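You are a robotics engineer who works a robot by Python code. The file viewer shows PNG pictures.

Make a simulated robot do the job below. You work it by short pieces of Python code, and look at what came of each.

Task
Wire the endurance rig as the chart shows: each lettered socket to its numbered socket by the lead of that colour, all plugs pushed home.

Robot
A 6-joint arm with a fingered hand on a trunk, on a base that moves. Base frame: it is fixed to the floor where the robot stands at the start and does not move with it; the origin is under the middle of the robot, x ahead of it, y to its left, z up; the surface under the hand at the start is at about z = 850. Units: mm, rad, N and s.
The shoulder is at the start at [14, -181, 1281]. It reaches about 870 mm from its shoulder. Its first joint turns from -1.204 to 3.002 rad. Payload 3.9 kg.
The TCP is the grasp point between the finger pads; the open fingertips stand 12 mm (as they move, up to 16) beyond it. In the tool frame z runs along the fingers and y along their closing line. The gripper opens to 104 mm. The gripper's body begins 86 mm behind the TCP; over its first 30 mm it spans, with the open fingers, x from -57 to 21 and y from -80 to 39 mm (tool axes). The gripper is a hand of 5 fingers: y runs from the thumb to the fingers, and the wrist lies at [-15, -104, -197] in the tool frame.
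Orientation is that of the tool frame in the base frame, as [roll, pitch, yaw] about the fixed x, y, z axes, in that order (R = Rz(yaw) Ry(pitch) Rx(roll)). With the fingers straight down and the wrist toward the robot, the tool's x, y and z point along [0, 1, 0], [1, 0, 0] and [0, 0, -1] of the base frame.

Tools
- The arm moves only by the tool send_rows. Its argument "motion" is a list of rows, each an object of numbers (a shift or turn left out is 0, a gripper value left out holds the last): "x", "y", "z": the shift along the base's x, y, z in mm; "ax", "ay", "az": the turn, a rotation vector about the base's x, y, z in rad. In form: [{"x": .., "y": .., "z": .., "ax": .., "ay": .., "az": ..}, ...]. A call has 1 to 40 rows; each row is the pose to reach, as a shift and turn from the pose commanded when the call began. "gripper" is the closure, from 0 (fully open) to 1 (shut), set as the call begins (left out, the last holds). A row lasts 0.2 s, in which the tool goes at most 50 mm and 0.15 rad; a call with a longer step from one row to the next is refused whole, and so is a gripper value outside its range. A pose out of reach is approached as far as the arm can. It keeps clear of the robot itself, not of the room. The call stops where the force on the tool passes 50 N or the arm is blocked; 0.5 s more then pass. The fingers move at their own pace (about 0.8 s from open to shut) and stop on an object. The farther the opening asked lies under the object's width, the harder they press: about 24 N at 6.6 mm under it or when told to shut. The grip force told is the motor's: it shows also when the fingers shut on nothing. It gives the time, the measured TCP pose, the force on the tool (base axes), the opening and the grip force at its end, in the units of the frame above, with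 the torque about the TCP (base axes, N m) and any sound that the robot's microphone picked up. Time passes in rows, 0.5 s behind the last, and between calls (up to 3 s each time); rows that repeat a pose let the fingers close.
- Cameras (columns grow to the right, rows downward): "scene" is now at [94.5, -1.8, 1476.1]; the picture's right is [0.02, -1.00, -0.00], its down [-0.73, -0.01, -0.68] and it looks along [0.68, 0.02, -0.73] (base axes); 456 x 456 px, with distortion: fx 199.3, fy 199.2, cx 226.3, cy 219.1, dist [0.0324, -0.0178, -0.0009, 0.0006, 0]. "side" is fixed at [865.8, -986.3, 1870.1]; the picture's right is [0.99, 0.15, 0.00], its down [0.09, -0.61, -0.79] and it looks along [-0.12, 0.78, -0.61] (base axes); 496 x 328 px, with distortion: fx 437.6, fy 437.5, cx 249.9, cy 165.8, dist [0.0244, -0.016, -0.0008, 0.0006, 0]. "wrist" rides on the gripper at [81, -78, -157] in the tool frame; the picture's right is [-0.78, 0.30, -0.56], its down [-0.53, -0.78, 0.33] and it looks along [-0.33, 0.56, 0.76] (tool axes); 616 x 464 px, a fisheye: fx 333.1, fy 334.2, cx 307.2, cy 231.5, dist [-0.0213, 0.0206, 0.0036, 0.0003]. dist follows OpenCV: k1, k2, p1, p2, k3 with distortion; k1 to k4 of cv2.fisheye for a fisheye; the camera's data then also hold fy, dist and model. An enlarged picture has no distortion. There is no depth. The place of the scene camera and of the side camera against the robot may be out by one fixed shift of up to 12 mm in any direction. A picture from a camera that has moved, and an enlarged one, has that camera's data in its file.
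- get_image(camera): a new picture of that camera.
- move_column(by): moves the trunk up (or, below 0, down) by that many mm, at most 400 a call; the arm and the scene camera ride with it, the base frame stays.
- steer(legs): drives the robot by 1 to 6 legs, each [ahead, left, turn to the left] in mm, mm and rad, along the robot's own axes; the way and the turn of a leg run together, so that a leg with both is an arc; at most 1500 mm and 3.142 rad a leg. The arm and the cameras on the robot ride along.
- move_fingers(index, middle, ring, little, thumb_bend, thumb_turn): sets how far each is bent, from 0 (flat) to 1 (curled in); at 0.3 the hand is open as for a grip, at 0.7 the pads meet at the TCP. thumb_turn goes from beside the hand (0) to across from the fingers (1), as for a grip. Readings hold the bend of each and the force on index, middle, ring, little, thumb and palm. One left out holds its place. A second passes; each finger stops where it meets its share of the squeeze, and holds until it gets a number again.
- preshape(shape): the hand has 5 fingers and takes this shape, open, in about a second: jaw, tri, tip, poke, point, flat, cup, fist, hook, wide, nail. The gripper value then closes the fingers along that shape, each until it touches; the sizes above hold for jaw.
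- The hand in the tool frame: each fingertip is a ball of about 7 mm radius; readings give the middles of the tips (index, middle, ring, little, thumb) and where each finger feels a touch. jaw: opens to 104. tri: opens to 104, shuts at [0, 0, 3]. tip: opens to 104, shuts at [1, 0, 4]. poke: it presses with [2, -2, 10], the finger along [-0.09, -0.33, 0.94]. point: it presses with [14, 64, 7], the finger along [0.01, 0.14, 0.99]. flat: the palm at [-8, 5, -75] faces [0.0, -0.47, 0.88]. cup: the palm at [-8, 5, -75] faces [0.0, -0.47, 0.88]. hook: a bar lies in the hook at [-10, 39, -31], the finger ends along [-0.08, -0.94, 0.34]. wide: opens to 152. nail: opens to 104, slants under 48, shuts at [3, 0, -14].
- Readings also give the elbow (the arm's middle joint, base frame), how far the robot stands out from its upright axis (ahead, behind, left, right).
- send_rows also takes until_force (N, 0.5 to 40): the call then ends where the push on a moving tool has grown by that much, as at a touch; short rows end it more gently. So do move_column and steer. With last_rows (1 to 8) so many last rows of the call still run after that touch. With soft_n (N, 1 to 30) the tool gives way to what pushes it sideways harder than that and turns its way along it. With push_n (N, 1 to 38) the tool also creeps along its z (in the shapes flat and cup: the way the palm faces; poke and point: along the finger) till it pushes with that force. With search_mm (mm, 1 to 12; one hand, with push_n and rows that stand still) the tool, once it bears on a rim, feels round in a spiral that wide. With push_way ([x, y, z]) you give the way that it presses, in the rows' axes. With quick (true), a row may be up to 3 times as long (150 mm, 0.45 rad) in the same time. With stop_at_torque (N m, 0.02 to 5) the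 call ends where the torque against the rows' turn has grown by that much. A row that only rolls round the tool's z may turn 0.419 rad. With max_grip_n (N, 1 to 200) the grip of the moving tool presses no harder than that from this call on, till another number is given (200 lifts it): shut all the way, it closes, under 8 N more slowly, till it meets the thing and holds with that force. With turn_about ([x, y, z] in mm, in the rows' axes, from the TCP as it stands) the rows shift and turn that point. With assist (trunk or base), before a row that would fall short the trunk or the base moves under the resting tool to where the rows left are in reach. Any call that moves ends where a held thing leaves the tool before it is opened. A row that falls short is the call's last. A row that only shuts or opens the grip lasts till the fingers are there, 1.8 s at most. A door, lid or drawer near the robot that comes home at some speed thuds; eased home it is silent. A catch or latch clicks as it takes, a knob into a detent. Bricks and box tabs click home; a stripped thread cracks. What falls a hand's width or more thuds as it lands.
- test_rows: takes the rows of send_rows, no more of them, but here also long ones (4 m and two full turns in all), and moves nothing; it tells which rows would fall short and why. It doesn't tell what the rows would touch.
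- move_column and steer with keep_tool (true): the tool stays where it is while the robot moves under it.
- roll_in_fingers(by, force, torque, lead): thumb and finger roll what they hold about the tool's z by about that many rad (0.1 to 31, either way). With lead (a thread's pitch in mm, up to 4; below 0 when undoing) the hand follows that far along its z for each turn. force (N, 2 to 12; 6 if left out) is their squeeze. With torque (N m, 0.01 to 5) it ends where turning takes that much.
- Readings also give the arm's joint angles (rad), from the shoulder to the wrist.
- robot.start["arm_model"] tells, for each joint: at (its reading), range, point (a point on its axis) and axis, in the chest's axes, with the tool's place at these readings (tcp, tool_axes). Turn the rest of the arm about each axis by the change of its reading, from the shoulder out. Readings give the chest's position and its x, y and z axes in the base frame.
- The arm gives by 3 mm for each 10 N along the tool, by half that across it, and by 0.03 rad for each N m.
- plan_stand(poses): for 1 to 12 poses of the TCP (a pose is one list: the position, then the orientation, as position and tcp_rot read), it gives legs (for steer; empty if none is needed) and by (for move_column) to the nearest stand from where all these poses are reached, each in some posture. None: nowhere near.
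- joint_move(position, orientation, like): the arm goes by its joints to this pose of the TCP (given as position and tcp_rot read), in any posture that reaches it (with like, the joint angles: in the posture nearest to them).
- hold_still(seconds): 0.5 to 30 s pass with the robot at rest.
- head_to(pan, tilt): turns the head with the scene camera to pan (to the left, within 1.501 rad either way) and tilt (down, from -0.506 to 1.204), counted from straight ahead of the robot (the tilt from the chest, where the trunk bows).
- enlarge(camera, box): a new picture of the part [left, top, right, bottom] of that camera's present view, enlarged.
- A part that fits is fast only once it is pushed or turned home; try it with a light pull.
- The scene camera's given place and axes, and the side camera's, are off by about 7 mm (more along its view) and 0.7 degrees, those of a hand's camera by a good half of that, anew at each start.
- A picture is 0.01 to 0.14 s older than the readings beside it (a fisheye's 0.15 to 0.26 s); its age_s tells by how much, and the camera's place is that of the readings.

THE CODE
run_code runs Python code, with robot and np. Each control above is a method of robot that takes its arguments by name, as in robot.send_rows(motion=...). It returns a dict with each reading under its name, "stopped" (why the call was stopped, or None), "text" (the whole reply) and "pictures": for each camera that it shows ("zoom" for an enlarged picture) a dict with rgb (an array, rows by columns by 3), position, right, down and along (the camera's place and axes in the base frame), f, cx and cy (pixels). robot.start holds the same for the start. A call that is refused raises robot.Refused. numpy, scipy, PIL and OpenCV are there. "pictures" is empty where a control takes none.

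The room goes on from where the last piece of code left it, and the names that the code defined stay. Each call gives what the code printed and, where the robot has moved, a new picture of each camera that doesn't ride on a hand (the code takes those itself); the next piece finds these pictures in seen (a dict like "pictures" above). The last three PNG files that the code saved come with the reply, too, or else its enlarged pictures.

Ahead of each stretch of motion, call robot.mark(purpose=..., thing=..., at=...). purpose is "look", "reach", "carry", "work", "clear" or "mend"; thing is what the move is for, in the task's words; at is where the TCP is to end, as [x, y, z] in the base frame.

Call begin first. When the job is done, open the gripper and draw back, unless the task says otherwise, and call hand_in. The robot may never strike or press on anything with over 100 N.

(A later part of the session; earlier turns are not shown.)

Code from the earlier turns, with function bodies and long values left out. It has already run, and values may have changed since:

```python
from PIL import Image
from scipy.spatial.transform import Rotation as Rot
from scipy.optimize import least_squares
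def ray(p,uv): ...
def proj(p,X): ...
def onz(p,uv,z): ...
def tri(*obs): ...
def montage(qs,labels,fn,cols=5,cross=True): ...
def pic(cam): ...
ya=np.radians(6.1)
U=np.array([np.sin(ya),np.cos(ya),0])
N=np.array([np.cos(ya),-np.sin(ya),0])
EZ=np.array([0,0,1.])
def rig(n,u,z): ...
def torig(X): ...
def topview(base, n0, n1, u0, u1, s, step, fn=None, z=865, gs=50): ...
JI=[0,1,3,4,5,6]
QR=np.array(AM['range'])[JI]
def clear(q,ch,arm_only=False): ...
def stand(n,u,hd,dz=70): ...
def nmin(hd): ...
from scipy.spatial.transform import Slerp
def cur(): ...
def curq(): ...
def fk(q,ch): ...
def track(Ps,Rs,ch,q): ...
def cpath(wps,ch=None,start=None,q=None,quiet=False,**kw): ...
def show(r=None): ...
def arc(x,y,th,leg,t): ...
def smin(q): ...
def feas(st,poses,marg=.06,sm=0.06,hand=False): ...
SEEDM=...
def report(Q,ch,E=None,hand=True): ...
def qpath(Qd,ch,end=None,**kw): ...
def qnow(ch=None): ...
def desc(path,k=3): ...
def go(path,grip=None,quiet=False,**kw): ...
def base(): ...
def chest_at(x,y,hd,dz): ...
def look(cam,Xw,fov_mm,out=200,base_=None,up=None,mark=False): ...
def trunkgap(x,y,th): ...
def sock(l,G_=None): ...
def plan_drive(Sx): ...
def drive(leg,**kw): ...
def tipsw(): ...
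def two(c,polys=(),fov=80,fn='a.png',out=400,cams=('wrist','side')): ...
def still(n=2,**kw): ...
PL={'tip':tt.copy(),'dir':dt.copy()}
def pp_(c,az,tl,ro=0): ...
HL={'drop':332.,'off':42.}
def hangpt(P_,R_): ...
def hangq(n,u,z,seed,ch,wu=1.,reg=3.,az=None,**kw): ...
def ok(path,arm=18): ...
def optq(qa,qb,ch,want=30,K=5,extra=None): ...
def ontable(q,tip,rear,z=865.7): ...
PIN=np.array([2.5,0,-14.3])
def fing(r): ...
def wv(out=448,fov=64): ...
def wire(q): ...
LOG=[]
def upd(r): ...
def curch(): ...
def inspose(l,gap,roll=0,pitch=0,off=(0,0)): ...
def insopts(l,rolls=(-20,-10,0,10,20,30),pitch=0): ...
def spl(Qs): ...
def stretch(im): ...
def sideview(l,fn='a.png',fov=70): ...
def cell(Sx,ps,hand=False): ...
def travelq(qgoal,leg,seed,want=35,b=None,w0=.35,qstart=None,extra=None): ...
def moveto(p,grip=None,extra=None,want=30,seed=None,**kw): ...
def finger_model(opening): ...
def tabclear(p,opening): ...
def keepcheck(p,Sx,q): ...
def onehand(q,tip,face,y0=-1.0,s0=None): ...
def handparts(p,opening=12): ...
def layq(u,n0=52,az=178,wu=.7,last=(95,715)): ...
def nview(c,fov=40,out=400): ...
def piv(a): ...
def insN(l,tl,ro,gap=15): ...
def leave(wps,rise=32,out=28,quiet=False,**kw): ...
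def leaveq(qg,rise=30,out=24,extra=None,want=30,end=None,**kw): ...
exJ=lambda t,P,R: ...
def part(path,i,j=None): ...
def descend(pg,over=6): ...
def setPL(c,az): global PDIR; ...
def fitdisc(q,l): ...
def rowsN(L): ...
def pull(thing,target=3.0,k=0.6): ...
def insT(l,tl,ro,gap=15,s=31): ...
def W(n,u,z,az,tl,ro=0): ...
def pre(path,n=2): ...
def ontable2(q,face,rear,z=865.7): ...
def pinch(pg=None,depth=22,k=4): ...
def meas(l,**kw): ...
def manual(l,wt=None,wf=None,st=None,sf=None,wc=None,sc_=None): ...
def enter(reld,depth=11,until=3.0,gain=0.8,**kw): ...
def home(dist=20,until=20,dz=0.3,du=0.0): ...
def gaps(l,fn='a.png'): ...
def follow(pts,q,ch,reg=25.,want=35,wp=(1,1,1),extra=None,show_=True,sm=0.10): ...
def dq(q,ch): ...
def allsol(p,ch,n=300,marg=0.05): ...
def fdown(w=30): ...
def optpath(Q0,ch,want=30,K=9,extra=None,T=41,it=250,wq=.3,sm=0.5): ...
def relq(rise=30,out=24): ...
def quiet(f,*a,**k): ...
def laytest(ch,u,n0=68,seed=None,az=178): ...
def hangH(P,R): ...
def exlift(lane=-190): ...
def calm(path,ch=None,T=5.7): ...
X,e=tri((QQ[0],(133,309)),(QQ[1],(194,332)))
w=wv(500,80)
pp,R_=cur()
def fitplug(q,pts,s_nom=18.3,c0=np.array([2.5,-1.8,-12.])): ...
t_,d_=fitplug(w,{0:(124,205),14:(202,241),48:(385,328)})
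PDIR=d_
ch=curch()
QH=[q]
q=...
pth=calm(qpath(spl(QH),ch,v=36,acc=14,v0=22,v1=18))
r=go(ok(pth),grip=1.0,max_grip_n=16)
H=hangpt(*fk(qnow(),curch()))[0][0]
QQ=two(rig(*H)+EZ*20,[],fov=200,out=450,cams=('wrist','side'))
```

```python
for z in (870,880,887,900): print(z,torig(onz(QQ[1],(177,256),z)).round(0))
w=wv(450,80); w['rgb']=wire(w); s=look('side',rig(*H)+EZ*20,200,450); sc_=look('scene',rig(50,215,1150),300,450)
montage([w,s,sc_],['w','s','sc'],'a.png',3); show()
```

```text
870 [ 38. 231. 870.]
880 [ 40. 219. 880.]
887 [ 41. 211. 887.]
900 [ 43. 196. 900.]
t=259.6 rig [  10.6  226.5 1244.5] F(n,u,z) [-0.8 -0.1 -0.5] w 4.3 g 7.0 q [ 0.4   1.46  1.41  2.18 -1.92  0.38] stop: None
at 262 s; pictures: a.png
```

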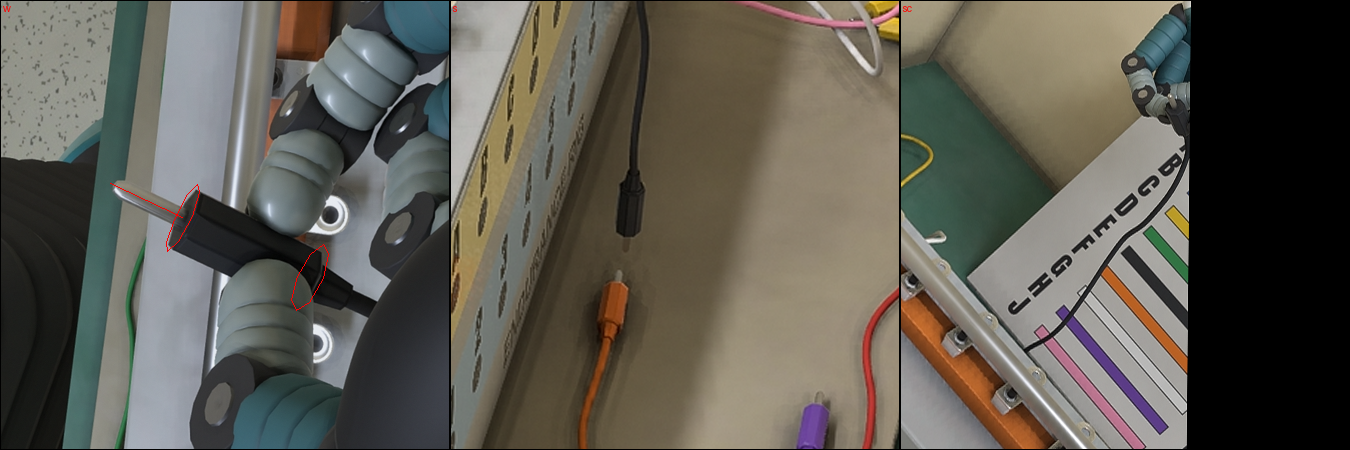

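```python
HL['off']=14.; ch=curch(); q=qnow(); QH=[q]
for n,u,z in ((60,212,880),(72,210,852),(122,208,797),(145,212,735)): q=hangq(n,u,z,q,ch,az=175); QH.append(q)
pth=ok(qpath(spl(QH),ch,v=20,acc=3,v0=4,v1=5)); r=go(pth); fing(r)
topview(pic('side'),-10,230,100,400,2.5,None,'b.png',865.7,50)
s=look('side',rig(90,230,900),300,500); w=wv(500,80); w['rgb']=wire(w); montage([s,w],['s','w'],'a.png',2)
```

```text
hang [ 60. 215. 879.] tcp [  26.  221. 1237.] az 153 el 37 [ 0.38  1.47  1.34  2.18 -1.91  0.34] (139, 'wall', 4) [0.1]
hang [ 72. 210. 852.] tcp [  37.  207. 1206.] az 173 el 33 [ 0.33  1.46  1.34  2.13 -1.91  0.01] (138, 'wall', 4) [0.1]
hang [122. 208. 797.] tcp [  86.  206. 1145.] az 174 el 26 [ 0.28  1.4   1.23  1.95 -1.78 -0.2 ] (113, 'wall', 4) [0.1]
hang [145. 212. 735.] tcp [ 109.  211. 1079.] az 174 el 22 [ 0.23  1.32  1.16  1.83 -1.65 -0.34] (97, 'bar', 2) [0.12]
rows 16 arm 97 bar@15 | hand 97 bar@15 | marg 0.09 j4@1 | smin 0.10@3 | dq 0.12 | err 0.000 | q [ 0.23  1.32  1.16  1.83 -1.65 -0.34]
t=265.5 rig [ 110.5  209.8 1077.4] F(n,u,z) [-0.2 -0.   0.4] w 4.3 g 7.6 q [ 0.24  1.31  1.16  1.82 -1.65 -0.34] stop: None
  tips [5.1, 7.9, -12.9] [2.7, -12.7, -15.2] f 6.9 7.2 ['touch: [[2.0, 2.9, -9.2], -, -, -, [1.9, -7.3, -9.7]]']
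at 266 s; pictures: scene, side, b.png, a.png
```

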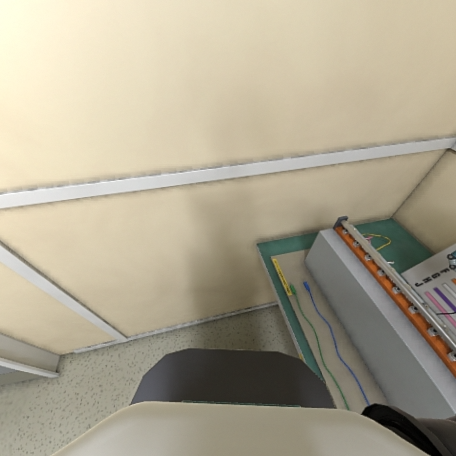

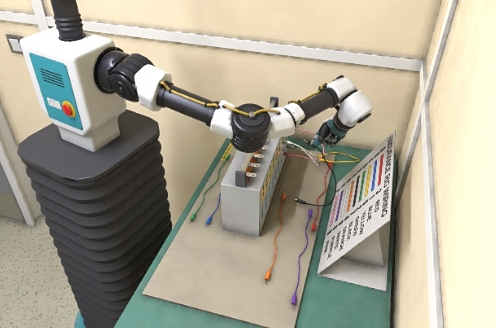

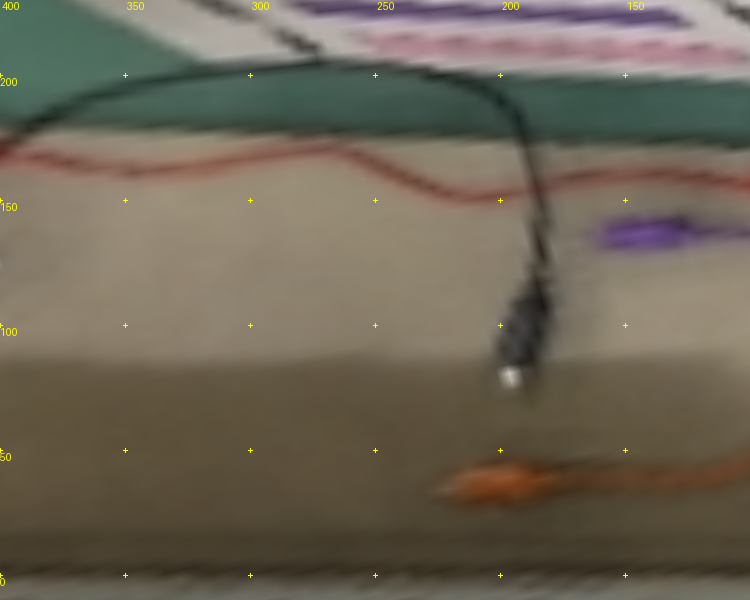

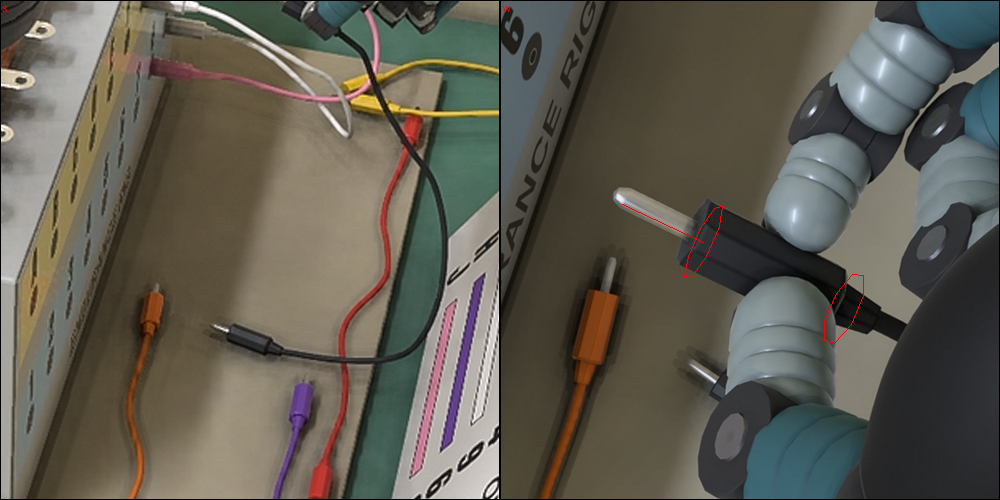

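```python
S2=(-506,148,74); leg=plan_drive(S2); ch2=chest_at(*arc(*base(),leg,1),68)
ptap=pp_(rig(72,272,868),180,31,0); c,qt=feas(ch2,[ptap]); print(c,smin(qt))
qT=travelq(qt[0],leg,curq(),want=35,w0=1.5); dq(qT,curch()); dq(qT,ch2)
```

```text
leg [95.207, 2.047, -0.003] gaps [40, 37, 33, 29, 26, 22, 18] ((80, 'wall', 4, np.float64(1.0)), 18, 172)
[9.45] [0.19]
travel q [ 0.11  1.24  1.13  1.9  -1.5  -0.52] from [  92.  214. 1009.] to [ 116.  304. 1009.] ((67, 'bar', 2, np.float64(0.2)), 18, 172) [0.15]
[  90.  217. 1006.] az  180 el  24 z [-0.5 -0.2 -0.8] [ 0.11  1.24  1.13  1.9  -1.5  -0.52] (67, 'bar', 2) [0.15]
[ 116.  304. 1009.] az  179 el  24 z [-0.5 -0.2 -0.8] [ 0.11  1.24  1.13  1.9  -1.5  -0.52] (69, 'bar', 2) [0.15]
at 266 s; pictures: none, as the robot has not moved
```

```python
for n in (75,90,105):
    print(n,[cell(ch2,[pp_(rig(n,u,868),az,31,0)]) for u in (250,265) for az in (180,170)])
def travelq2(qgoal,leg,extra,**kw): return travelq(qgoal,leg,curq(),extra=extra,**kw)
qt=feas(ch2,[pp_(rig(95,255,868),175,31,0)])[1][0]
qT=travelq(qt,leg,curq(),want=35,w0=0.3); dq(qT,curch()); dq(qT,ch2)
```

```text
75 [' 18/0.18', ' 44/0.19', ' 11/0.19', ' 34/0.20']
90 ['  9/0.16', ' 31/0.19', '  3/0.16', ' 23/0.19']
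105 ['  2/0.13', ' 20/0.17', ' -1/0.12', ' 13/0.17']
travel q [-0.1   1.15  0.99  2.13 -1.2  -0.91] from [ 90. 189. 902.] to [114. 279. 902.] ((35, 'bar', 2, np.float64(0.6)), 18, 172) [0.16]
[ 88. 191. 900.] az  180 el  20 z [-0.5  0.  -0.9] [-0.1   1.15  0.99  2.13 -1.2  -0.91] (47, 'bar', 2) [0.16]
[114. 279. 902.] az  179 el  20 z [-0.5  0.  -0.9] [-0.1   1.15  0.99  2.13 -1.2  -0.91] (35, 'bar', 2) [0.16]
at 266 s; pictures: none, as the robot has not moved
```

```python
ptap=pp_(rig(78,266,868),168,31,0); qt=feas(ch2,[ptap])[1][0]
qT=travelq(qt,leg,curq(),want=35,w0=0.5,extra=lambda P,R:np.c_[np.maximum(935-P[:,2],0)]); dq(qT,curch()); dq(qT,ch2)
pth=ok(qpath(optq(qnow(),qT,curch()),curch(),v=30,acc=6,v0=6,v1=6)); r=go(pth)
r=drive(plan_drive(S2)); fing(r)
s=look('side',rig(100,260,900),300,500); w=wv(500,80); w['rgb']=wire(w); montage([s,w],['s','w'],'a.png',2)
```

```text
travel q [-0.19  1.24  1.18  2.22 -1.05 -0.76] from [ 75. 228. 935.] to [100. 318. 935.] ((61, 'bar', 2, np.float64(0.7)), 18, 172) [0.17]
[ 74. 230. 932.] az  177 el  21 z [-0.5  0.1 -0.9] [-0.19  1.24  1.18  2.22 -1.05 -0.76] (75, 'bar', 2) [0.17]
[100. 318. 935.] az  177 el  21 z [-0.5  0.1 -0.9] [-0.19  1.24  1.18  2.22 -1.05 -0.76] (61, 'bar', 2) [0.17]
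rows 10 arm 75 bar@9 | hand 75 bar@9 | marg 0.38 j4@1 | smin 0.12@0 | dq 0.11 | err 0.000 | q [-0.19  1.24  1.18  2.22 -1.05 -0.76]
t=268.6 rig [ 73.8 230.5 931.6] F(n,u,z) [ 0.5 -0.1  0.3] w 4.2 g 7.6 q [-0.2   1.25  1.18  2.24 -1.04 -0.78] stop: None
leg [95.207, 2.047, -0.003] gaps [40, 37, 33, 29, 26, 22, 18] ((62, 'bar', 2, np.float64(0.6)), 18, 172)
t=270.5 rig [ 97.1 320.8 931.8] F(n,u,z) [-0.5  0.3 -0.4] w 4.2 g 7.4 q [-0.2   1.24  1.18  2.24 -1.04 -0.78] stop: None
stand [-506.  147.] 74.1 gap [ 18. 172.]
  tips [5.1, 7.9, -12.9] [2.7, -12.7, -15.2] f 7.0 7.2 ['touch: [[2.1, 2.9, -8.8], -, -, -, [2.4, -6.6, -10.5]]']
at 270 s; pictures: scene, side, a.png
```

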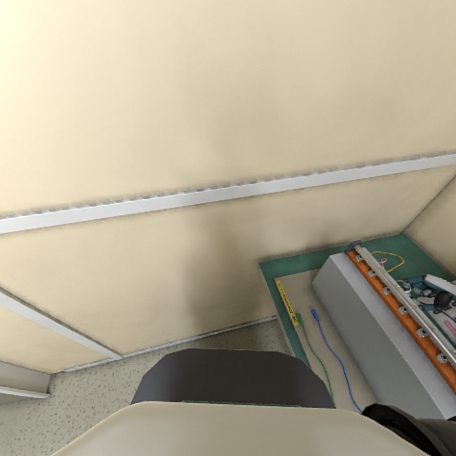

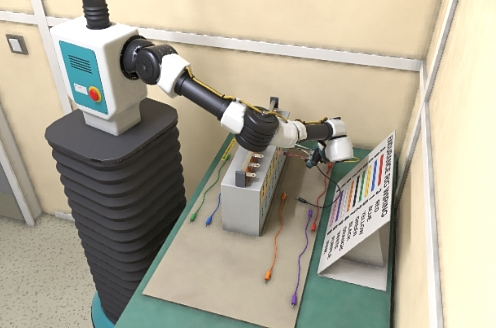

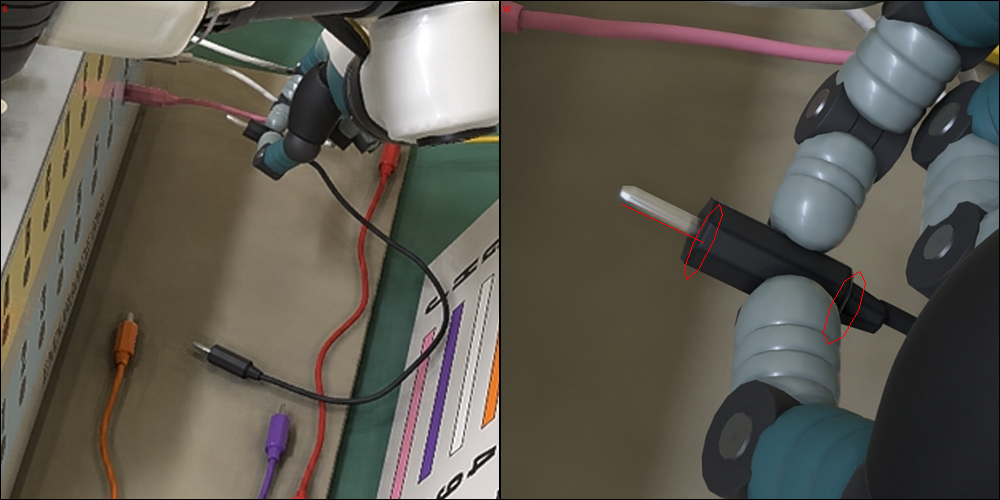

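```python
ptap=pp_(rig(76,272,868),166,31,0)
robot.mark(purpose='mend',thing='level the black plug in the fingers',at=ptap[0].tolist())
pth=ok(cpath([(ptap[0]+EZ*40+U*12+N*5,ptap[1]),(ptap[0]+EZ*16,ptap[1])],v=25,v0=6,v1=5)); r=go(pth)
r=upd(robot.send_rows(motion=[dict(z=-float(z)) for z in (4,8,12,16,20,24)],until_force=3)); show(r); fing(r); print(tipsw()[[0,4],2])
w=wv(500,80); pp,R_=cur(); s=look('side',pp+R_@PIN,80,500); montage([s,w],['s','w'],'a.png',2)
```

```text
rows 6 arm 59 bar@0 | hand 26 table@5 | marg 0.33 j3@3 | smin 0.15@3 | dq 0.14 | err 0.000 | q [-0.47  1.25  1.24  2.45 -0.8  -0.88]
t=272.2 rig [ 70.6 271.6 870.2] F(n,u,z) [-0.4 -0.6  0.1] w 4.2 g 7.4 q [-0.48  1.25  1.25  2.46 -0.79 -0.88] stop: None
t=273.8 rig [ 71.7 272.4 856.8] F(n,u,z) [-1.6 -0.5  0.5] w 3.8 g 9.7 q [-0.41  1.18  1.21  2.35 -0.83 -0.86] stop: stopped in row 6: the force on the tool changed by as much as was asked; the commanded pose now lies on the row's line, as far along as the tool got
  tips [5.1, 7.9, -12.9] [2.7, -12.7, -15.2] f 8.5 9.1 ['touch: [[5.0, 3.4, -9.4], -, -, -, [4.1, -7.0, -9.8]]']
[870.49 871.21]
at 274 s; pictures: scene, side, a.png
```

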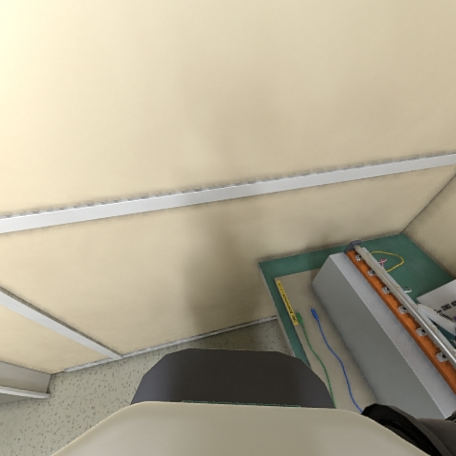

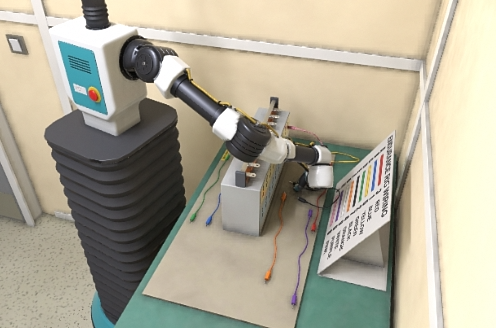

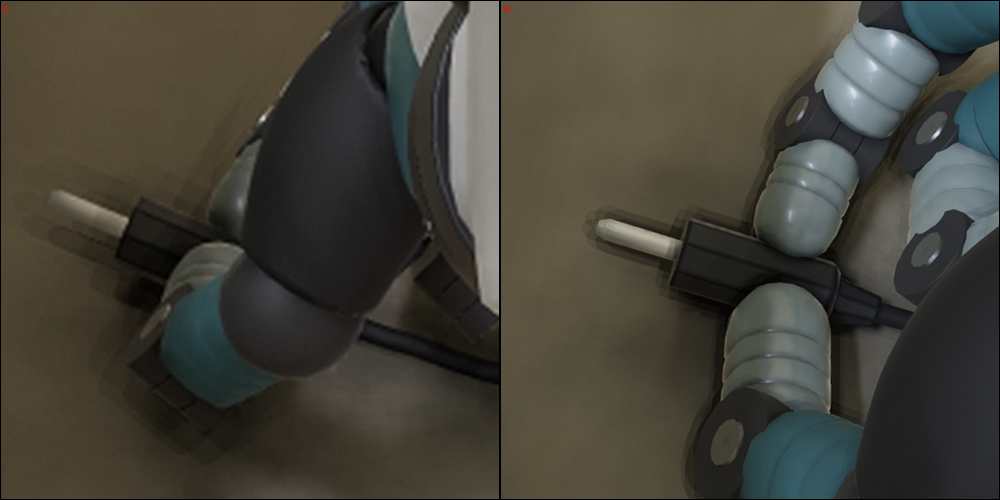

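```python
r=still(5,gripper=1.0,max_grip_n=1.5,push_n=4,push_way=[0,0,-1]); fing(r); print(tipsw()[[0,4],2])
w=wv(500,80); pp,R_=cur(); s=look('side',pp+R_@PIN,80,500); montage([s,w],['s','w'],'a.png',2)
```

```text
t=275.6 rig [ 72.1 274.2 853.8] F(n,u,z) [-2.2  0.4  3.7] w 4.6 g 1.4 q [-0.4   1.18  1.2   2.34 -0.84 -0.85] stop: None
  tips [3.7, 7.8, -13.1] [2.7, -12.7, -15.2] f 4.0 3.6 ['touch: [[3.2, 3.2, -12.3], -, -, -, [2.5, -8.1, -12.8]]']
[866.94 868.22]
at 276 s; pictures: scene, side, a.png
```

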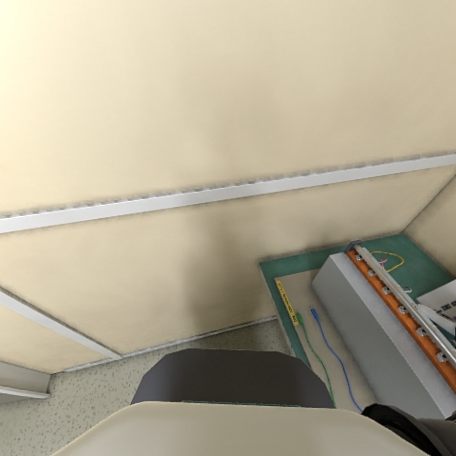

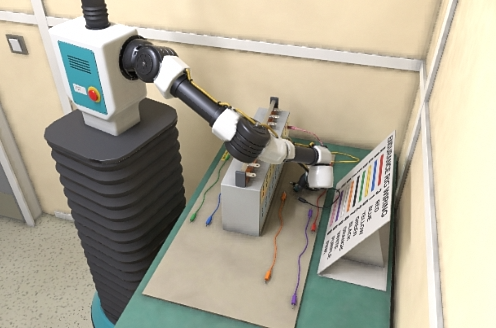

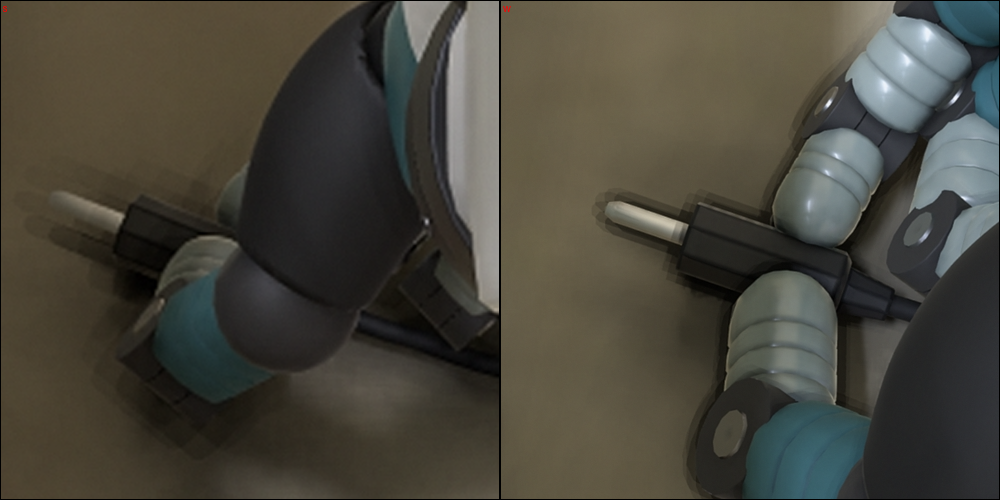

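```python
c_,a_=ontable(w,(105,209),(391,305)); setPL(c_,a_)
insopts('7',(-5,0,5,10))
pa=inspose('7',16,3,0); pp,R_=cur(); print(handparts(inspose('7',-14,3,0)))
robot.mark(purpose='carry',thing='black plug to socket 7',at=pa[0].tolist())
sl=Slerp([0,1],Rot.from_matrix([R_,pa[1]]))
pth=pre(cpath([(pp+EZ*14,R_),(rig(58,280,895),sl(.35).as_matrix()),(pa[0]-U*22-EZ*2+N*2,sl(.8).as_matrix()),pa],v=18,v0=5,v1=4,acc=4),2); desc(pth,2); print(smin(pth[2]).round(2))
```

```text
len 49.1 centre [ 70.4 274.4 865.7] az 164.8
PL [30.7  0.2  4.6] [0.86 0.02 0.51] pinch from face 19.9 c [  1.7  -0.3 -12.9]
roll -5 arm [44. 59.] hand [44. 24.] smin [0.2  0.18] marg [0.61 0.51]
roll 0 arm [42. 59.] hand [42. 24.] smin [0.2  0.18] marg [0.74 0.65]
roll 5 arm [36. 58.] hand [36. 24.] smin [0.2  0.18] marg [0.87 0.8 ]
roll 10 arm [27. 46.] hand [27. 24.] smin [0.2  0.19] marg [0.85 0.87]
[([2.0, -36.0, -15.0], np.float64(11.1)), ([2.0, -36.0, -15.0], np.float64(11.6)), ([3.0, 12.0, -14.0], np.float64(11.7)), ([2.0, -14.0, -14.0], np.float64(12.5))]
rows 10 arm 38 bar@9 | hand 9 table@0 | marg 0.33 j3@4 | smin 0.14@4 | dq 0.14 | err 0.000 | q [-0.21  1.18  1.35  2.04 -1.06 -0.65]
   0 [ 72. 274. 854.] pin az 166 el 4
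   2 [ 72. 274. 854.] pin az 166 el 4
   4 [ 72. 274. 870.] pin az 166 el 4
   6 [ 59. 280. 894.] pin az 171 el 4
   8 [ 48. 301. 905.] pin az 177 el 4
   10 [ 46. 319. 907.] pin az -180 el 4
   11 [ 46. 324. 907.] pin az -179 el 4
[0.2  0.2  0.2  0.19 0.18 0.16 0.14 0.15 0.16 0.18 0.19 0.2 ]
at 276 s; pictures: none, as the robot has not moved
```

```python
r=go(ok(pth),grip=1.0,max_grip_n=9); fing(r)
rel=meas('7')
s=look('side',rig(80,330,950),260,600); Image.fromarray(stretch(s['rgb'])).save('b.png')
```

```text
t=278.4 rig [ 44.7 323.7 909.3] F(n,u,z) [-0.9 -0.8  0.1] w 3.0 g 4.7 q [-0.22  1.18  1.35  2.06 -1.05 -0.66] stop: None
  tips [4.7, 6.9, -13.0] [1.8, -13.0, -15.0] f 5.2 4.9 ['touch: [[3.1, 2.6, -8.9], -, -, -, [1.8, -7.0, -10.8]]']
wrist disc [130.4 135.7] 46 tip [270.4 144.4] base [410.1 144.5] 4.1
side disc [121.7 140.6] 24 tip [282.9 151.9] base [421.7 163.1] 5.0
tip rel socket (n,u,z) [15.43 -0.56 -0.95] res [ 0.33  0.03 -0.32 -0.04] model says [15.13 -0.44  1.86] pin yaw -3.9 pitch 8.8
at 279 s; pictures: scene, side, a.png, b.png
```

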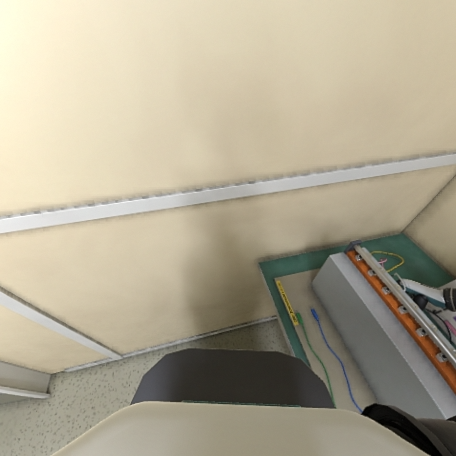

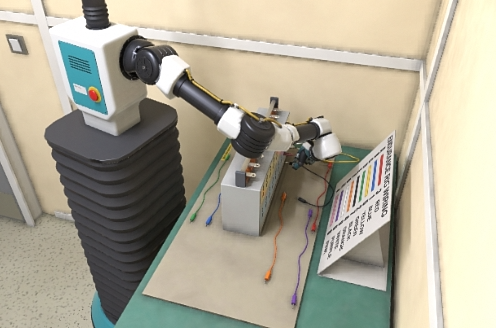

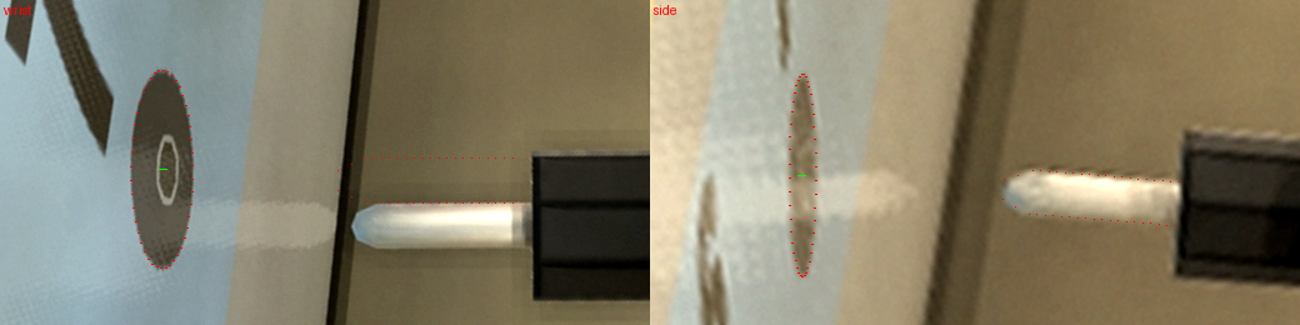

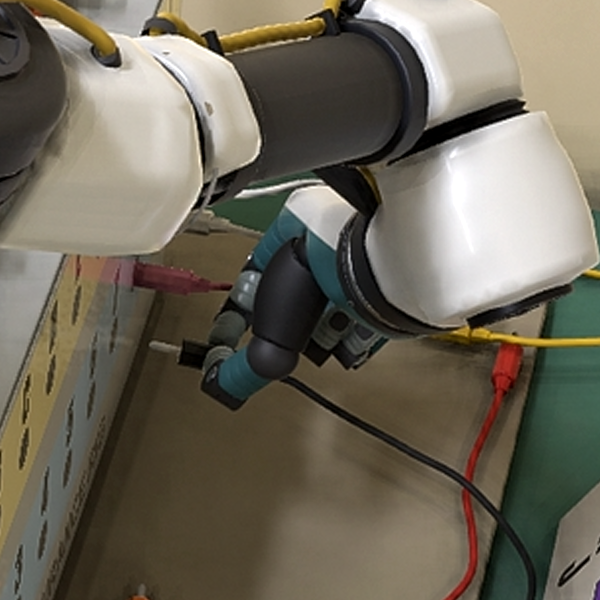

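```python
rel=manual('7',(352,226),(533,226),(1004,190),(1180,204))
w=wv(500,80); w['rgb']=wire(w); pp,R_=cur(); s=look('side',pp+R_@PIN,80,500); s['rgb']=wire(s); b=look('wrist',sock('G')+N*40,160,500); montage([s,w,b],['s','w','G'],'a.png',3)
```

```text
tip rel socket (n,u,z) [17.15 -6.2   3.27] res [-0.02 -0.02  0.01  0.01] model says [15.13 -0.44  1.86] pin yaw -3.9 pitch 8.7
at 279 s; pictures: a.png
```

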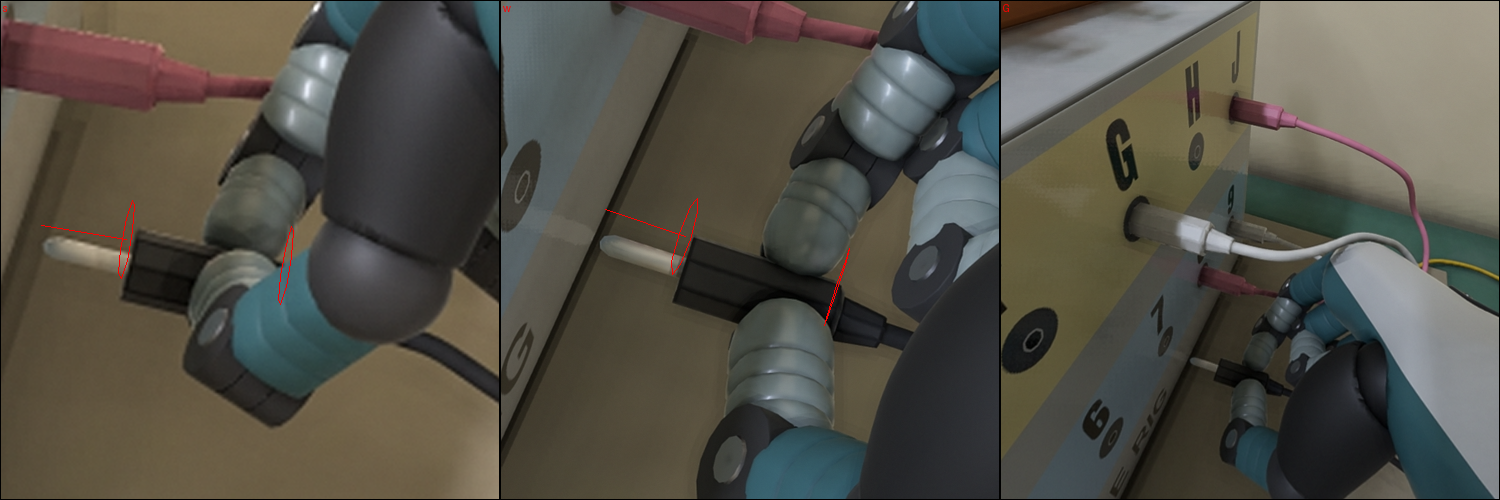

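```python
def adopt(l,reld):
    global PDIR
    pp,R_=cur(); PL['tip']=R_.T@(sock(l)+np.array(reld[0])@np.array([N,U,EZ])-pp); PL['dir']=R_.T@reld[1]; PDIR=PL['dir']; print('PL',PL['tip'].round(1),PL['dir'].round(2))
def close_in(l,reld,gap=7,yaw=1.0,pitch=0.0,n=4):
    adopt(l,reld); pp,R_=cur(); d=reld[1]; rv=np.cross(d,-N); rv=EZ*(rv@EZ)*yaw+U*(rv@U)*pitch
    tip=pp+R_@PL['tip']; tg=sock(l)+N*gap; P_=[pp]; Rs=[R_]
    for f in np.sin(np.linspace(0,np.pi/2,n+1)[1:]):
        Rn=Rot.from_rotvec(rv*f).as_matrix()@R_; P_.append(tip+(tg-tip)*f-Rn@PL['tip']); Rs.append(Rn)
    Q,E=track(P_,Rs,curch(),curq()); report(Q,curch(),E); r=go(ok((np.array(P_),np.array(Rs),Q),arm=12)); fing(r); return r
r=close_in('7',rel,7,1.0,0.2); rel=meas('7')
```

```text
PL [29.7 -5.6  2.6] [ 0.92 -0.06  0.38]
rows 5 arm 42 bar@0 | hand 39 rig@4 | marg 0.75 j3@4 | smin 0.18@4 | dq 0.07 | err 0.000 | q [-0.35  1.25  1.46  2.11 -0.87 -0.6 ]
t=279.6 rig [ 34.7 328.5 906.5] F(n,u,z) [ 1.   0.1 -0.9] w 3.0 g 4.4 q [-0.34  1.25  1.46  2.1  -0.88 -0.6 ] stop: None
  tips [4.7, 6.9, -13.0] [1.8, -13.0, -15.0] f 5.2 5.1 ['touch: [[3.3, 2.5, -9.9], -, -, -, [2.5, -7.8, -10.6]]']
wrist disc [166.7 119.4] 40 tip [242.5 120.5] base [382.2 124.8] 6.2
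side disc [163.1 134.3] 14 tip [238.  137.4] base [377.4 149.2] 4.4
tip rel socket (n,u,z) [ 7.59  0.08 -0.46] res [-0.04 -0.    0.03  0.  ] model says [ 6.52  0.33 -0.31] pin yaw -0.9 pitch 6.7
at 280 s; pictures: scene, side, a.png
```

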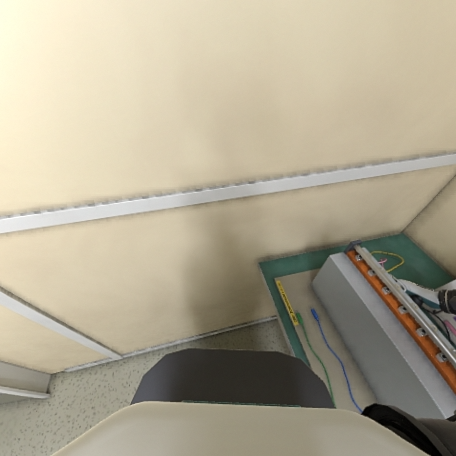

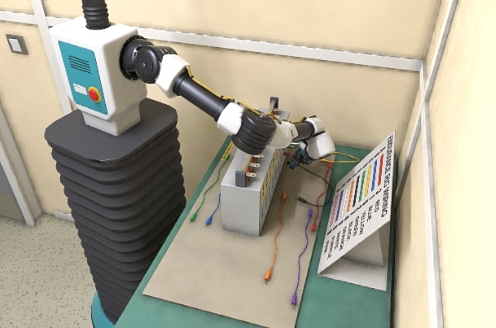

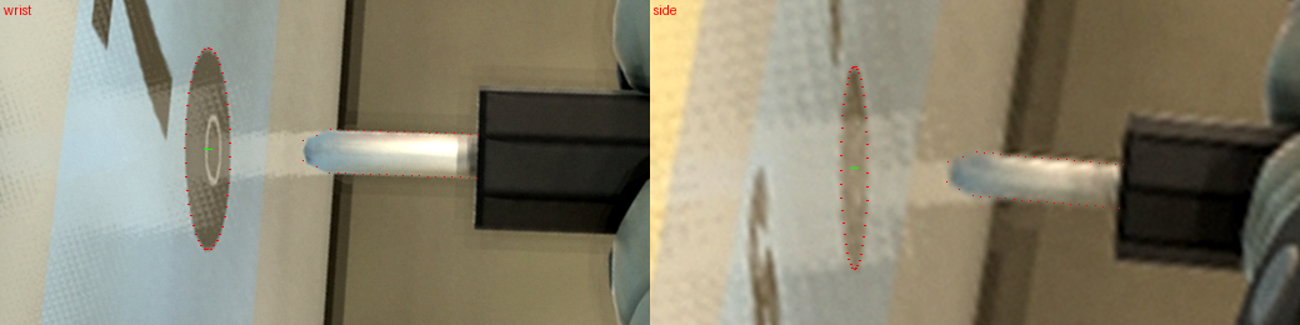

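```python
robot.mark(purpose='work',thing='black plug into socket 7',at=(cur()[0]-N*22).tolist())
p0=torig(cur()[0]); r=upd(robot.send_rows(motion=rowsN([(-4,0,.3),(-8,0,.5),(-11,0,1.2),(-13,-.2,3.0),(-14.5,-.4,4.2),(-18,-.4,4.4)]),until_force=3)); show(r); fing(r); print(torig(cur()[0])-p0)
sideview('7'); b=look('wrist',sock('G')+N*30,110,500); Image.fromarray(stretch(b['rgb'])).save('b.png')
```

```text
t=281.2 rig [ 23.3 327.2 909.4] F(n,u,z) [ 1.2  0.3 -1.3] w 3.1 g 7.3 q [-0.41  1.3   1.52  2.16 -0.8  -0.6 ] stop: stopped in row 6: the force on the tool changed by as much as was asked; the commanded pose now lies on the row's line, as far along as the tool got
  tips [4.7, 6.9, -13.0] [1.8, -13.0, -15.0] f 7.8 6.9 ['touch: [[2.2, 3.0, -8.6], -, -, -, [2.5, -7.7, -9.7]]']
[-11.42  -1.32   2.9 ]
at 282 s; pictures: scene, side, a.png, b.png
```

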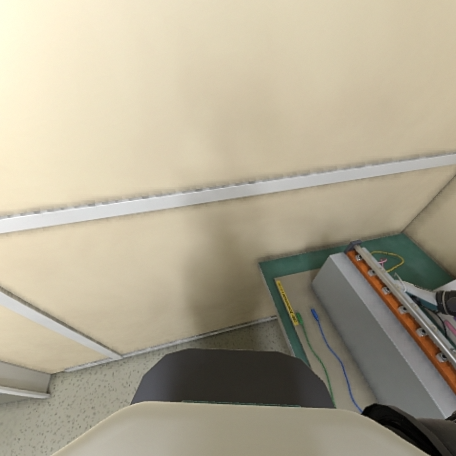

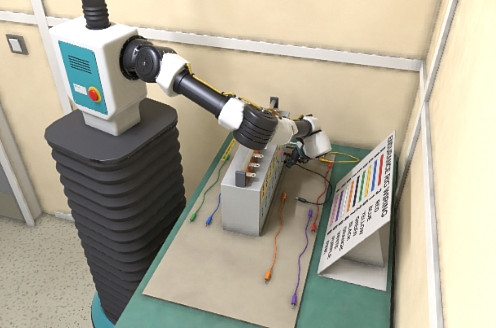

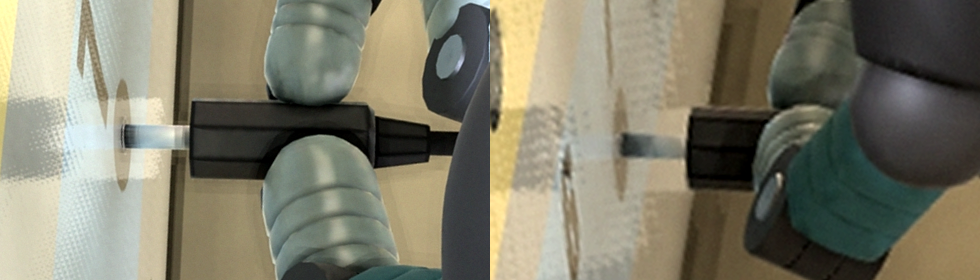

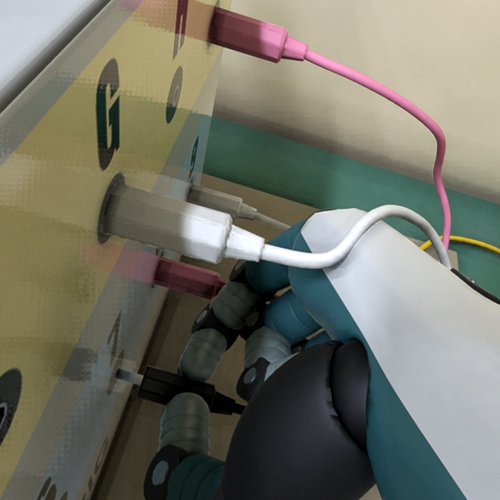

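```python
def home(dist=20,until=20,dz=0.3,du=0.0,wait=2):
    pp,R_=cur(); P_=[pp-N*dist*i/7 for i in range(8)]; Q,E=track(P_,[R_]*8,curch(),curq()); report(Q,curch(),E)
    assert smin(Q).min()>0.03 and np.max(E)<0.5
    rows=[{}]*wait+rowsN([(-dist*f,du*f,dz*f) for f in (.14,.29,.43,.57,.72,.86,1,1)])
    r=upd(robot.send_rows(motion=rows,max_grip_n=200,until_force=until)); show(r); fing(r); return r
r=home(22.5,dz=0.5,wait=1); gaps('7')
```

```text
rows 8 arm 38 rig@7 | hand 9 rig@7 | marg 0.64 j3@7 | smin 0.13@7 | dq 0.02 | err 0.000 | q [-0.51  1.36  1.61  2.22 -0.69 -0.6 ]
t=284.0 rig [ 10.1 327.5 911.4] F(n,u,z) [18.8  0.6 -0.7] w 3.0 g 24.4 q [-0.5   1.37  1.59  2.23 -0.7  -0.6 ] stop: None
  tips [4.5, 8.0, -11.7] [-0.6, -12.2, -14.8] f 21.9 22.9 ['touch: [[-0.9, 3.9, -7.6], -, -, -, [0.5, -6.2, -9.5]]', 'heard: snap']
at 284 s; pictures: scene, side, a.png
```

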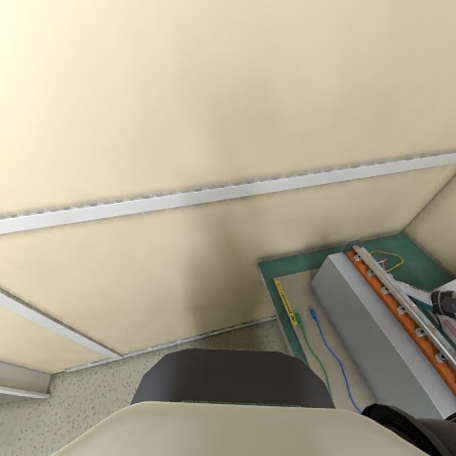

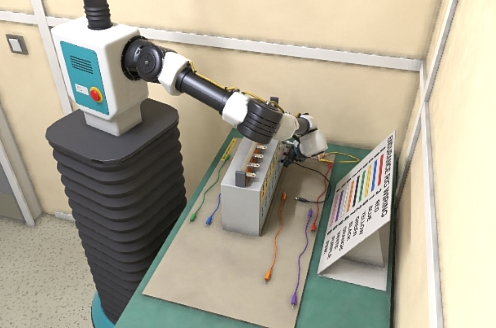

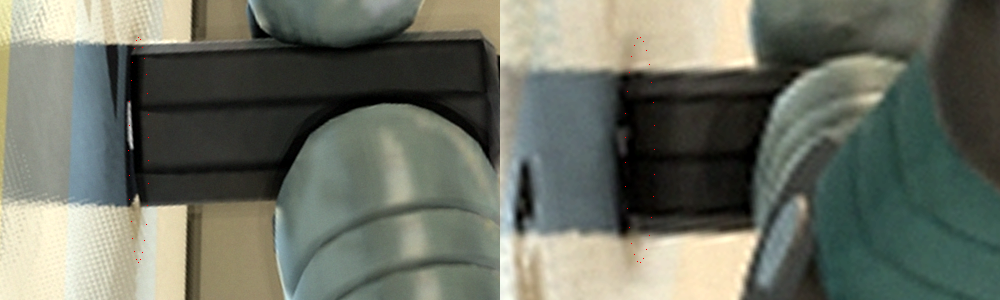

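```python
r=pull('black plug in 7',3,0.68); gaps('7')
cV=rig(144,-203,865.7)
for hd in (70,74,80):
    for ub in (-100,-60,-20,20,60):
        Sx=(-505,ub,hd,68); print((ub,hd),[cell(Sx,[pp_(cV+2.5*EZ+3*U,-90,tl,0),pp_(cV+50*EZ,-90,tl,0)]) for tl in (22,27)],np.round(trunkgap(*rig(-505,ub,0)[:2],np.radians(hd)-ya)))
```

```text
t=285.3 rig [ 12.8 327.1 910.8] F(n,u,z) [-3.7 -0.3 -0.8] w 1.6 g 19.9 q [-0.44  1.32  1.55  2.18 -0.77 -0.6 ] stop: None
  tips [4.5, 8.0, -11.7] [2.5, -11.6, -14.4] f 16.5 16.0 ['touch: [[2.3, 2.6, -7.8], -, -, -, [1.1, -7.5, -8.6]]']
(-100, 70) ['     .  ', '     .  '] [12. 57.]
(-60, 70) ['     .  ', '     .  '] [13. 96.]
(-20, 70) ['     .  ', '     .  '] [ 14. 135.]
(20, 70) ['     .  ', '     .  '] [ 14. 173.]
(60, 70) ['     .  ', '     .  '] [ 15. 212.]
(-100, 74) ['     .  ', '     .  '] [12. 57.]
(-60, 74) ['     .  ', '     .  '] [13. 96.]
(-20, 74) ['     .  ', '     .  '] [ 14. 135.]
(20, 74) ['     .  ', '     .  '] [ 14. 173.]
(60, 74) ['     .  ', '     .  '] [ 15. 212.]
(-100, 80) ['     .  ', '     .  '] [12. 57.]
(-60, 80) ['     .  ', '     .  '] [13. 96.]
(-20, 80) ['     .  ', '     .  '] [ 14. 135.]
(20, 80) ['     .  ', '     .  '] [ 14. 173.]
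(60, 80) ['     .  ', '     .  '] [ 15. 212.]
at 285 s; pictures: scene, side, a.png
```

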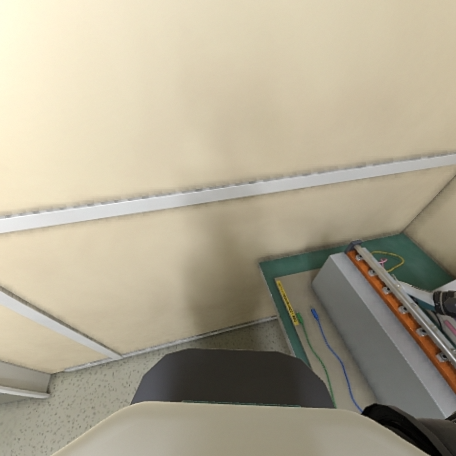

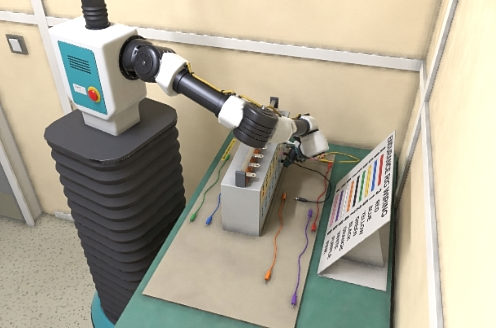

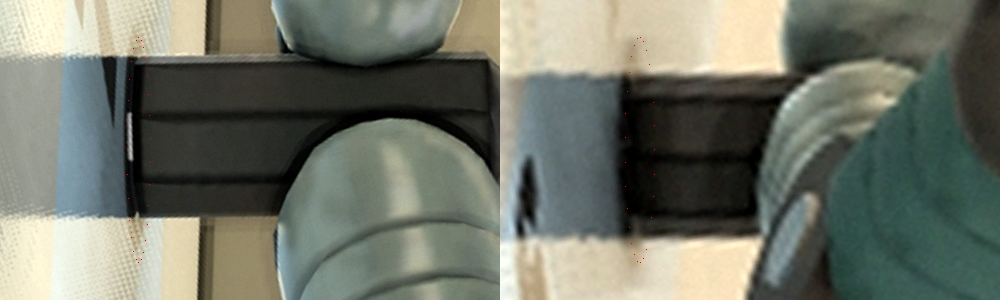

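```python
print([(hd,round(float(nmin(hd)))) for hd in (0,20,40,50,60,70,80,90)])
def headroom(ch,c,az,tl,ro=0):
    p=pp_(c+2.5*EZ,az,tl,ro); cc,q=feas(ch,[p],sm=0.0)
    if cc[0]==-99: return '      .       '
    zs=np.arange(0,121,10); Q,E=track([p[0]+EZ*z for z in zs],[p[1]]*len(zs),ch,q[0]); m=np.minimum(Q-QR[:,0],QR[:,1]-Q).min(1); good=(smin(Q)>0.05)&(np.array(E)<0.01)&(m>0.05)
    return '%3d/%.2f h%3d '%(min(cc[0],99),smin(q)[0],zs[np.argmin(np.r_[good,False])-1] if good[0] else -1)
print('      ',''.join('%14d'%u for u in (-130,-90,-50,-10,30,70,110)))
for hd in (0,20,40,50,60,70,80):
    nb=min(-505,float(nmin(hd))-8)
    print(hd,round(nb),' '.join(headroom(stand(nb,ub,hd,68),cV,-90,25) for ub in (-130,-90,-50,-10,30,70,110)))
```

```text
[(0, -465), (20, -486), (40, -493), (50, -492), (60, -487), (70, -480), (80, -469), (90, -455)]
                 -130           -90           -50           -10            30            70           110
0 -505       .              .              .              .              .              .              .       
20 -505       .              .              .              .              .              .              .       
40 -505       .              .              .              .              .              .              .       
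50 -505       .              .              .              .              .              .              .       
60 -505       .              .              .              .              .              .              .       
70 -505       .              .              .              .              .              .              .       
80 -505       .              .              .              .              .              .              .
at 285 s; pictures: none, as the robot has not moved
```

```python
print(SEEDM)
for Sx in [(-505,-130,80),(-505,-60,80),(-505,-130,70),(-505,-60,60),(-505,-130,90),(-505,-100,40),(-505,-100,0)]:
  for tl in (15,25):
    c=stand(*Sx,68); p=pp_(cV+2.5*EZ,-90,tl,0); print(Sx,tl,'wrist dist %.0f'%np.linalg.norm(p[0]+p[1]@[-15,-104,-197]-(c[0]+c[1]@[37.6,-178,1.5])))
    for x in allsol(p,c,150,0.0): print('    ',x.round(2),clear(x,c,True),smin(x).round(2))
for l in LOG:
    t=torig(l['position'])
    if t[2]<862 and t[1]<150: print(t.round(0),np.array(l['joint angles'])[JI].round(2),torig(l['chest position']).round(0))
```

```text
[[-0.6  1.1  1.1  1.9 -1.4 -1.9]
 [ 0.2  0.7  1.4  1.5 -1.4 -0.6]
 [-0.3  1.1  1.4  2.  -1.  -0.6]
 [-0.5  1.1  0.9  1.7 -1.7 -2.6]
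 [ 0.   0.3  1.8  0.  -1.2  1. ]
 [ 0.4  1.1  1.4  1.3 -1.7 -1.5]]
(-505, -130, 80) 15 wrist dist 645
     [ 0.32  0.99  0.22  1.03 -1.8  -2.79] (16, 'chart', 3) [-0.05]
     [-0.    1.05  0.57  1.35 -1.82 -2.6 ] (16, 'chart', 4) [0.04]
(-505, -130, 80) 25 wrist dist 653
(-505, -60, 80) 15 wrist dist 647
     [ 0.06  1.04  0.28  1.24 -1.77 -2.86] (12, 'chart', 3) [-0.03]
     [-0.17  1.08  0.51  1.47 -1.75 -2.73] (16, 'chart', 4) [0.03]
(-505, -60, 80) 25 wrist dist 652
(-505, -130, 70) 15 wrist dist 654
(-505, -130, 70) 25 wrist dist 663
(-505, -60, 60) 15 wrist dist 663
(-505, -60, 60) 25 wrist dist 671
(-505, -130, 90) 15 wrist dist 644
     [ 0.01  1.06  0.14  1.37 -1.74 -2.87] (11, 'chart', 3) [-0.07]
     [-0.49  1.14  0.61  1.85 -1.65 -2.64] (16, 'chart', 4) [0.06]
(-505, -130, 90) 25 wrist dist 650
(-505, -100, 40) 15 wrist dist 706
(-505, -100, 40) 25 wrist dist 717
(-505, -100, 0) 15 wrist dist 822
(-505, -100, 0) 25 wrist dist 833
at 285 s; pictures: none, as the robot has not moved
```

```python
for dz in (20,-30,-80,-130):
    for hd in (70,80,90):
        print(dz,hd,' '.join(headroom(stand(-503,ub,hd,dz),cV,-90,23,4) for ub in (-140,-100,-60,-20,20)))
```

```text
20 70       .              .          9/0.12 h 60   10/0.11 h 40   11/0.10 h 30 
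20 80   8/0.11 h 30    9/0.10 h 20   10/0.09 h 10   11/0.09 h  0   11/0.09 h  0 
20 90  10/0.08 h  0        .              .              .              .       
-30 70       .          7/0.12 h 30    8/0.08 h 10   10/0.02 h -1        .       
-30 80       .              .              .              .              .       
-30 90       .              .              .              .              .       
-80 70       .              .              .              .              .       
-80 80       .              .              .              .              .       
-80 90       .              .              .              .              .       
-130 70       .              .              .              .              .       
-130 80       .              .              .              .              .       
-130 90       .              .              .              .              .
at 285 s; pictures: none, as the robot has not moved
```

```python
cV=rig(137,139,865.7)
for az in (100,110,120):
  for hd in (70,80):
    print(az,hd,' '.join(headroom(stand(-503,ub,hd,68),cV,az,25,0) for ub in (-140,-100,-60,-20,20,60,100,150)))
print(handparts(pp_(cV+2.5*EZ,110,25,0),21))
```

```text
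100 70 -56/0.37 h120  -51/0.36 h120  -45/0.33 h110  -44/0.28 h 70  -39/0.21 h 40  -25/0.11 h 20        .              .       
100 80 -43/0.32 h100  -39/0.28 h 60  -31/0.21 h 30   -9/0.12 h 10        .              .              .              .       
110 70 -46/0.33 h120  -42/0.31 h120  -37/0.27 h100  -30/0.22 h 60  -23/0.15 h 30        .              .              .       
110 80 -26/0.26 h 90  -22/0.21 h 50   -9/0.13 h 20        .              .              .              .              .       
120 70 -26/0.28 h120  -25/0.26 h120  -23/0.23 h100  -20/0.18 h 60  -15/0.12 h 30        .              .              .       
120 80 -12/0.21 h 80   -6/0.16 h 50    5/0.08 h 10        .              .              .              .              .       
[([85.0, -85.0, -166.0], np.float64(31.5)), ([45.0, -72.0, -155.0], np.float64(61.5)), ([-15.0, -50.0, -128.0], np.float64(68.9)), ([0.0, -42.0, -68.0], np.float64(83.1))]
at 285 s; pictures: none, as the robot has not moved
```

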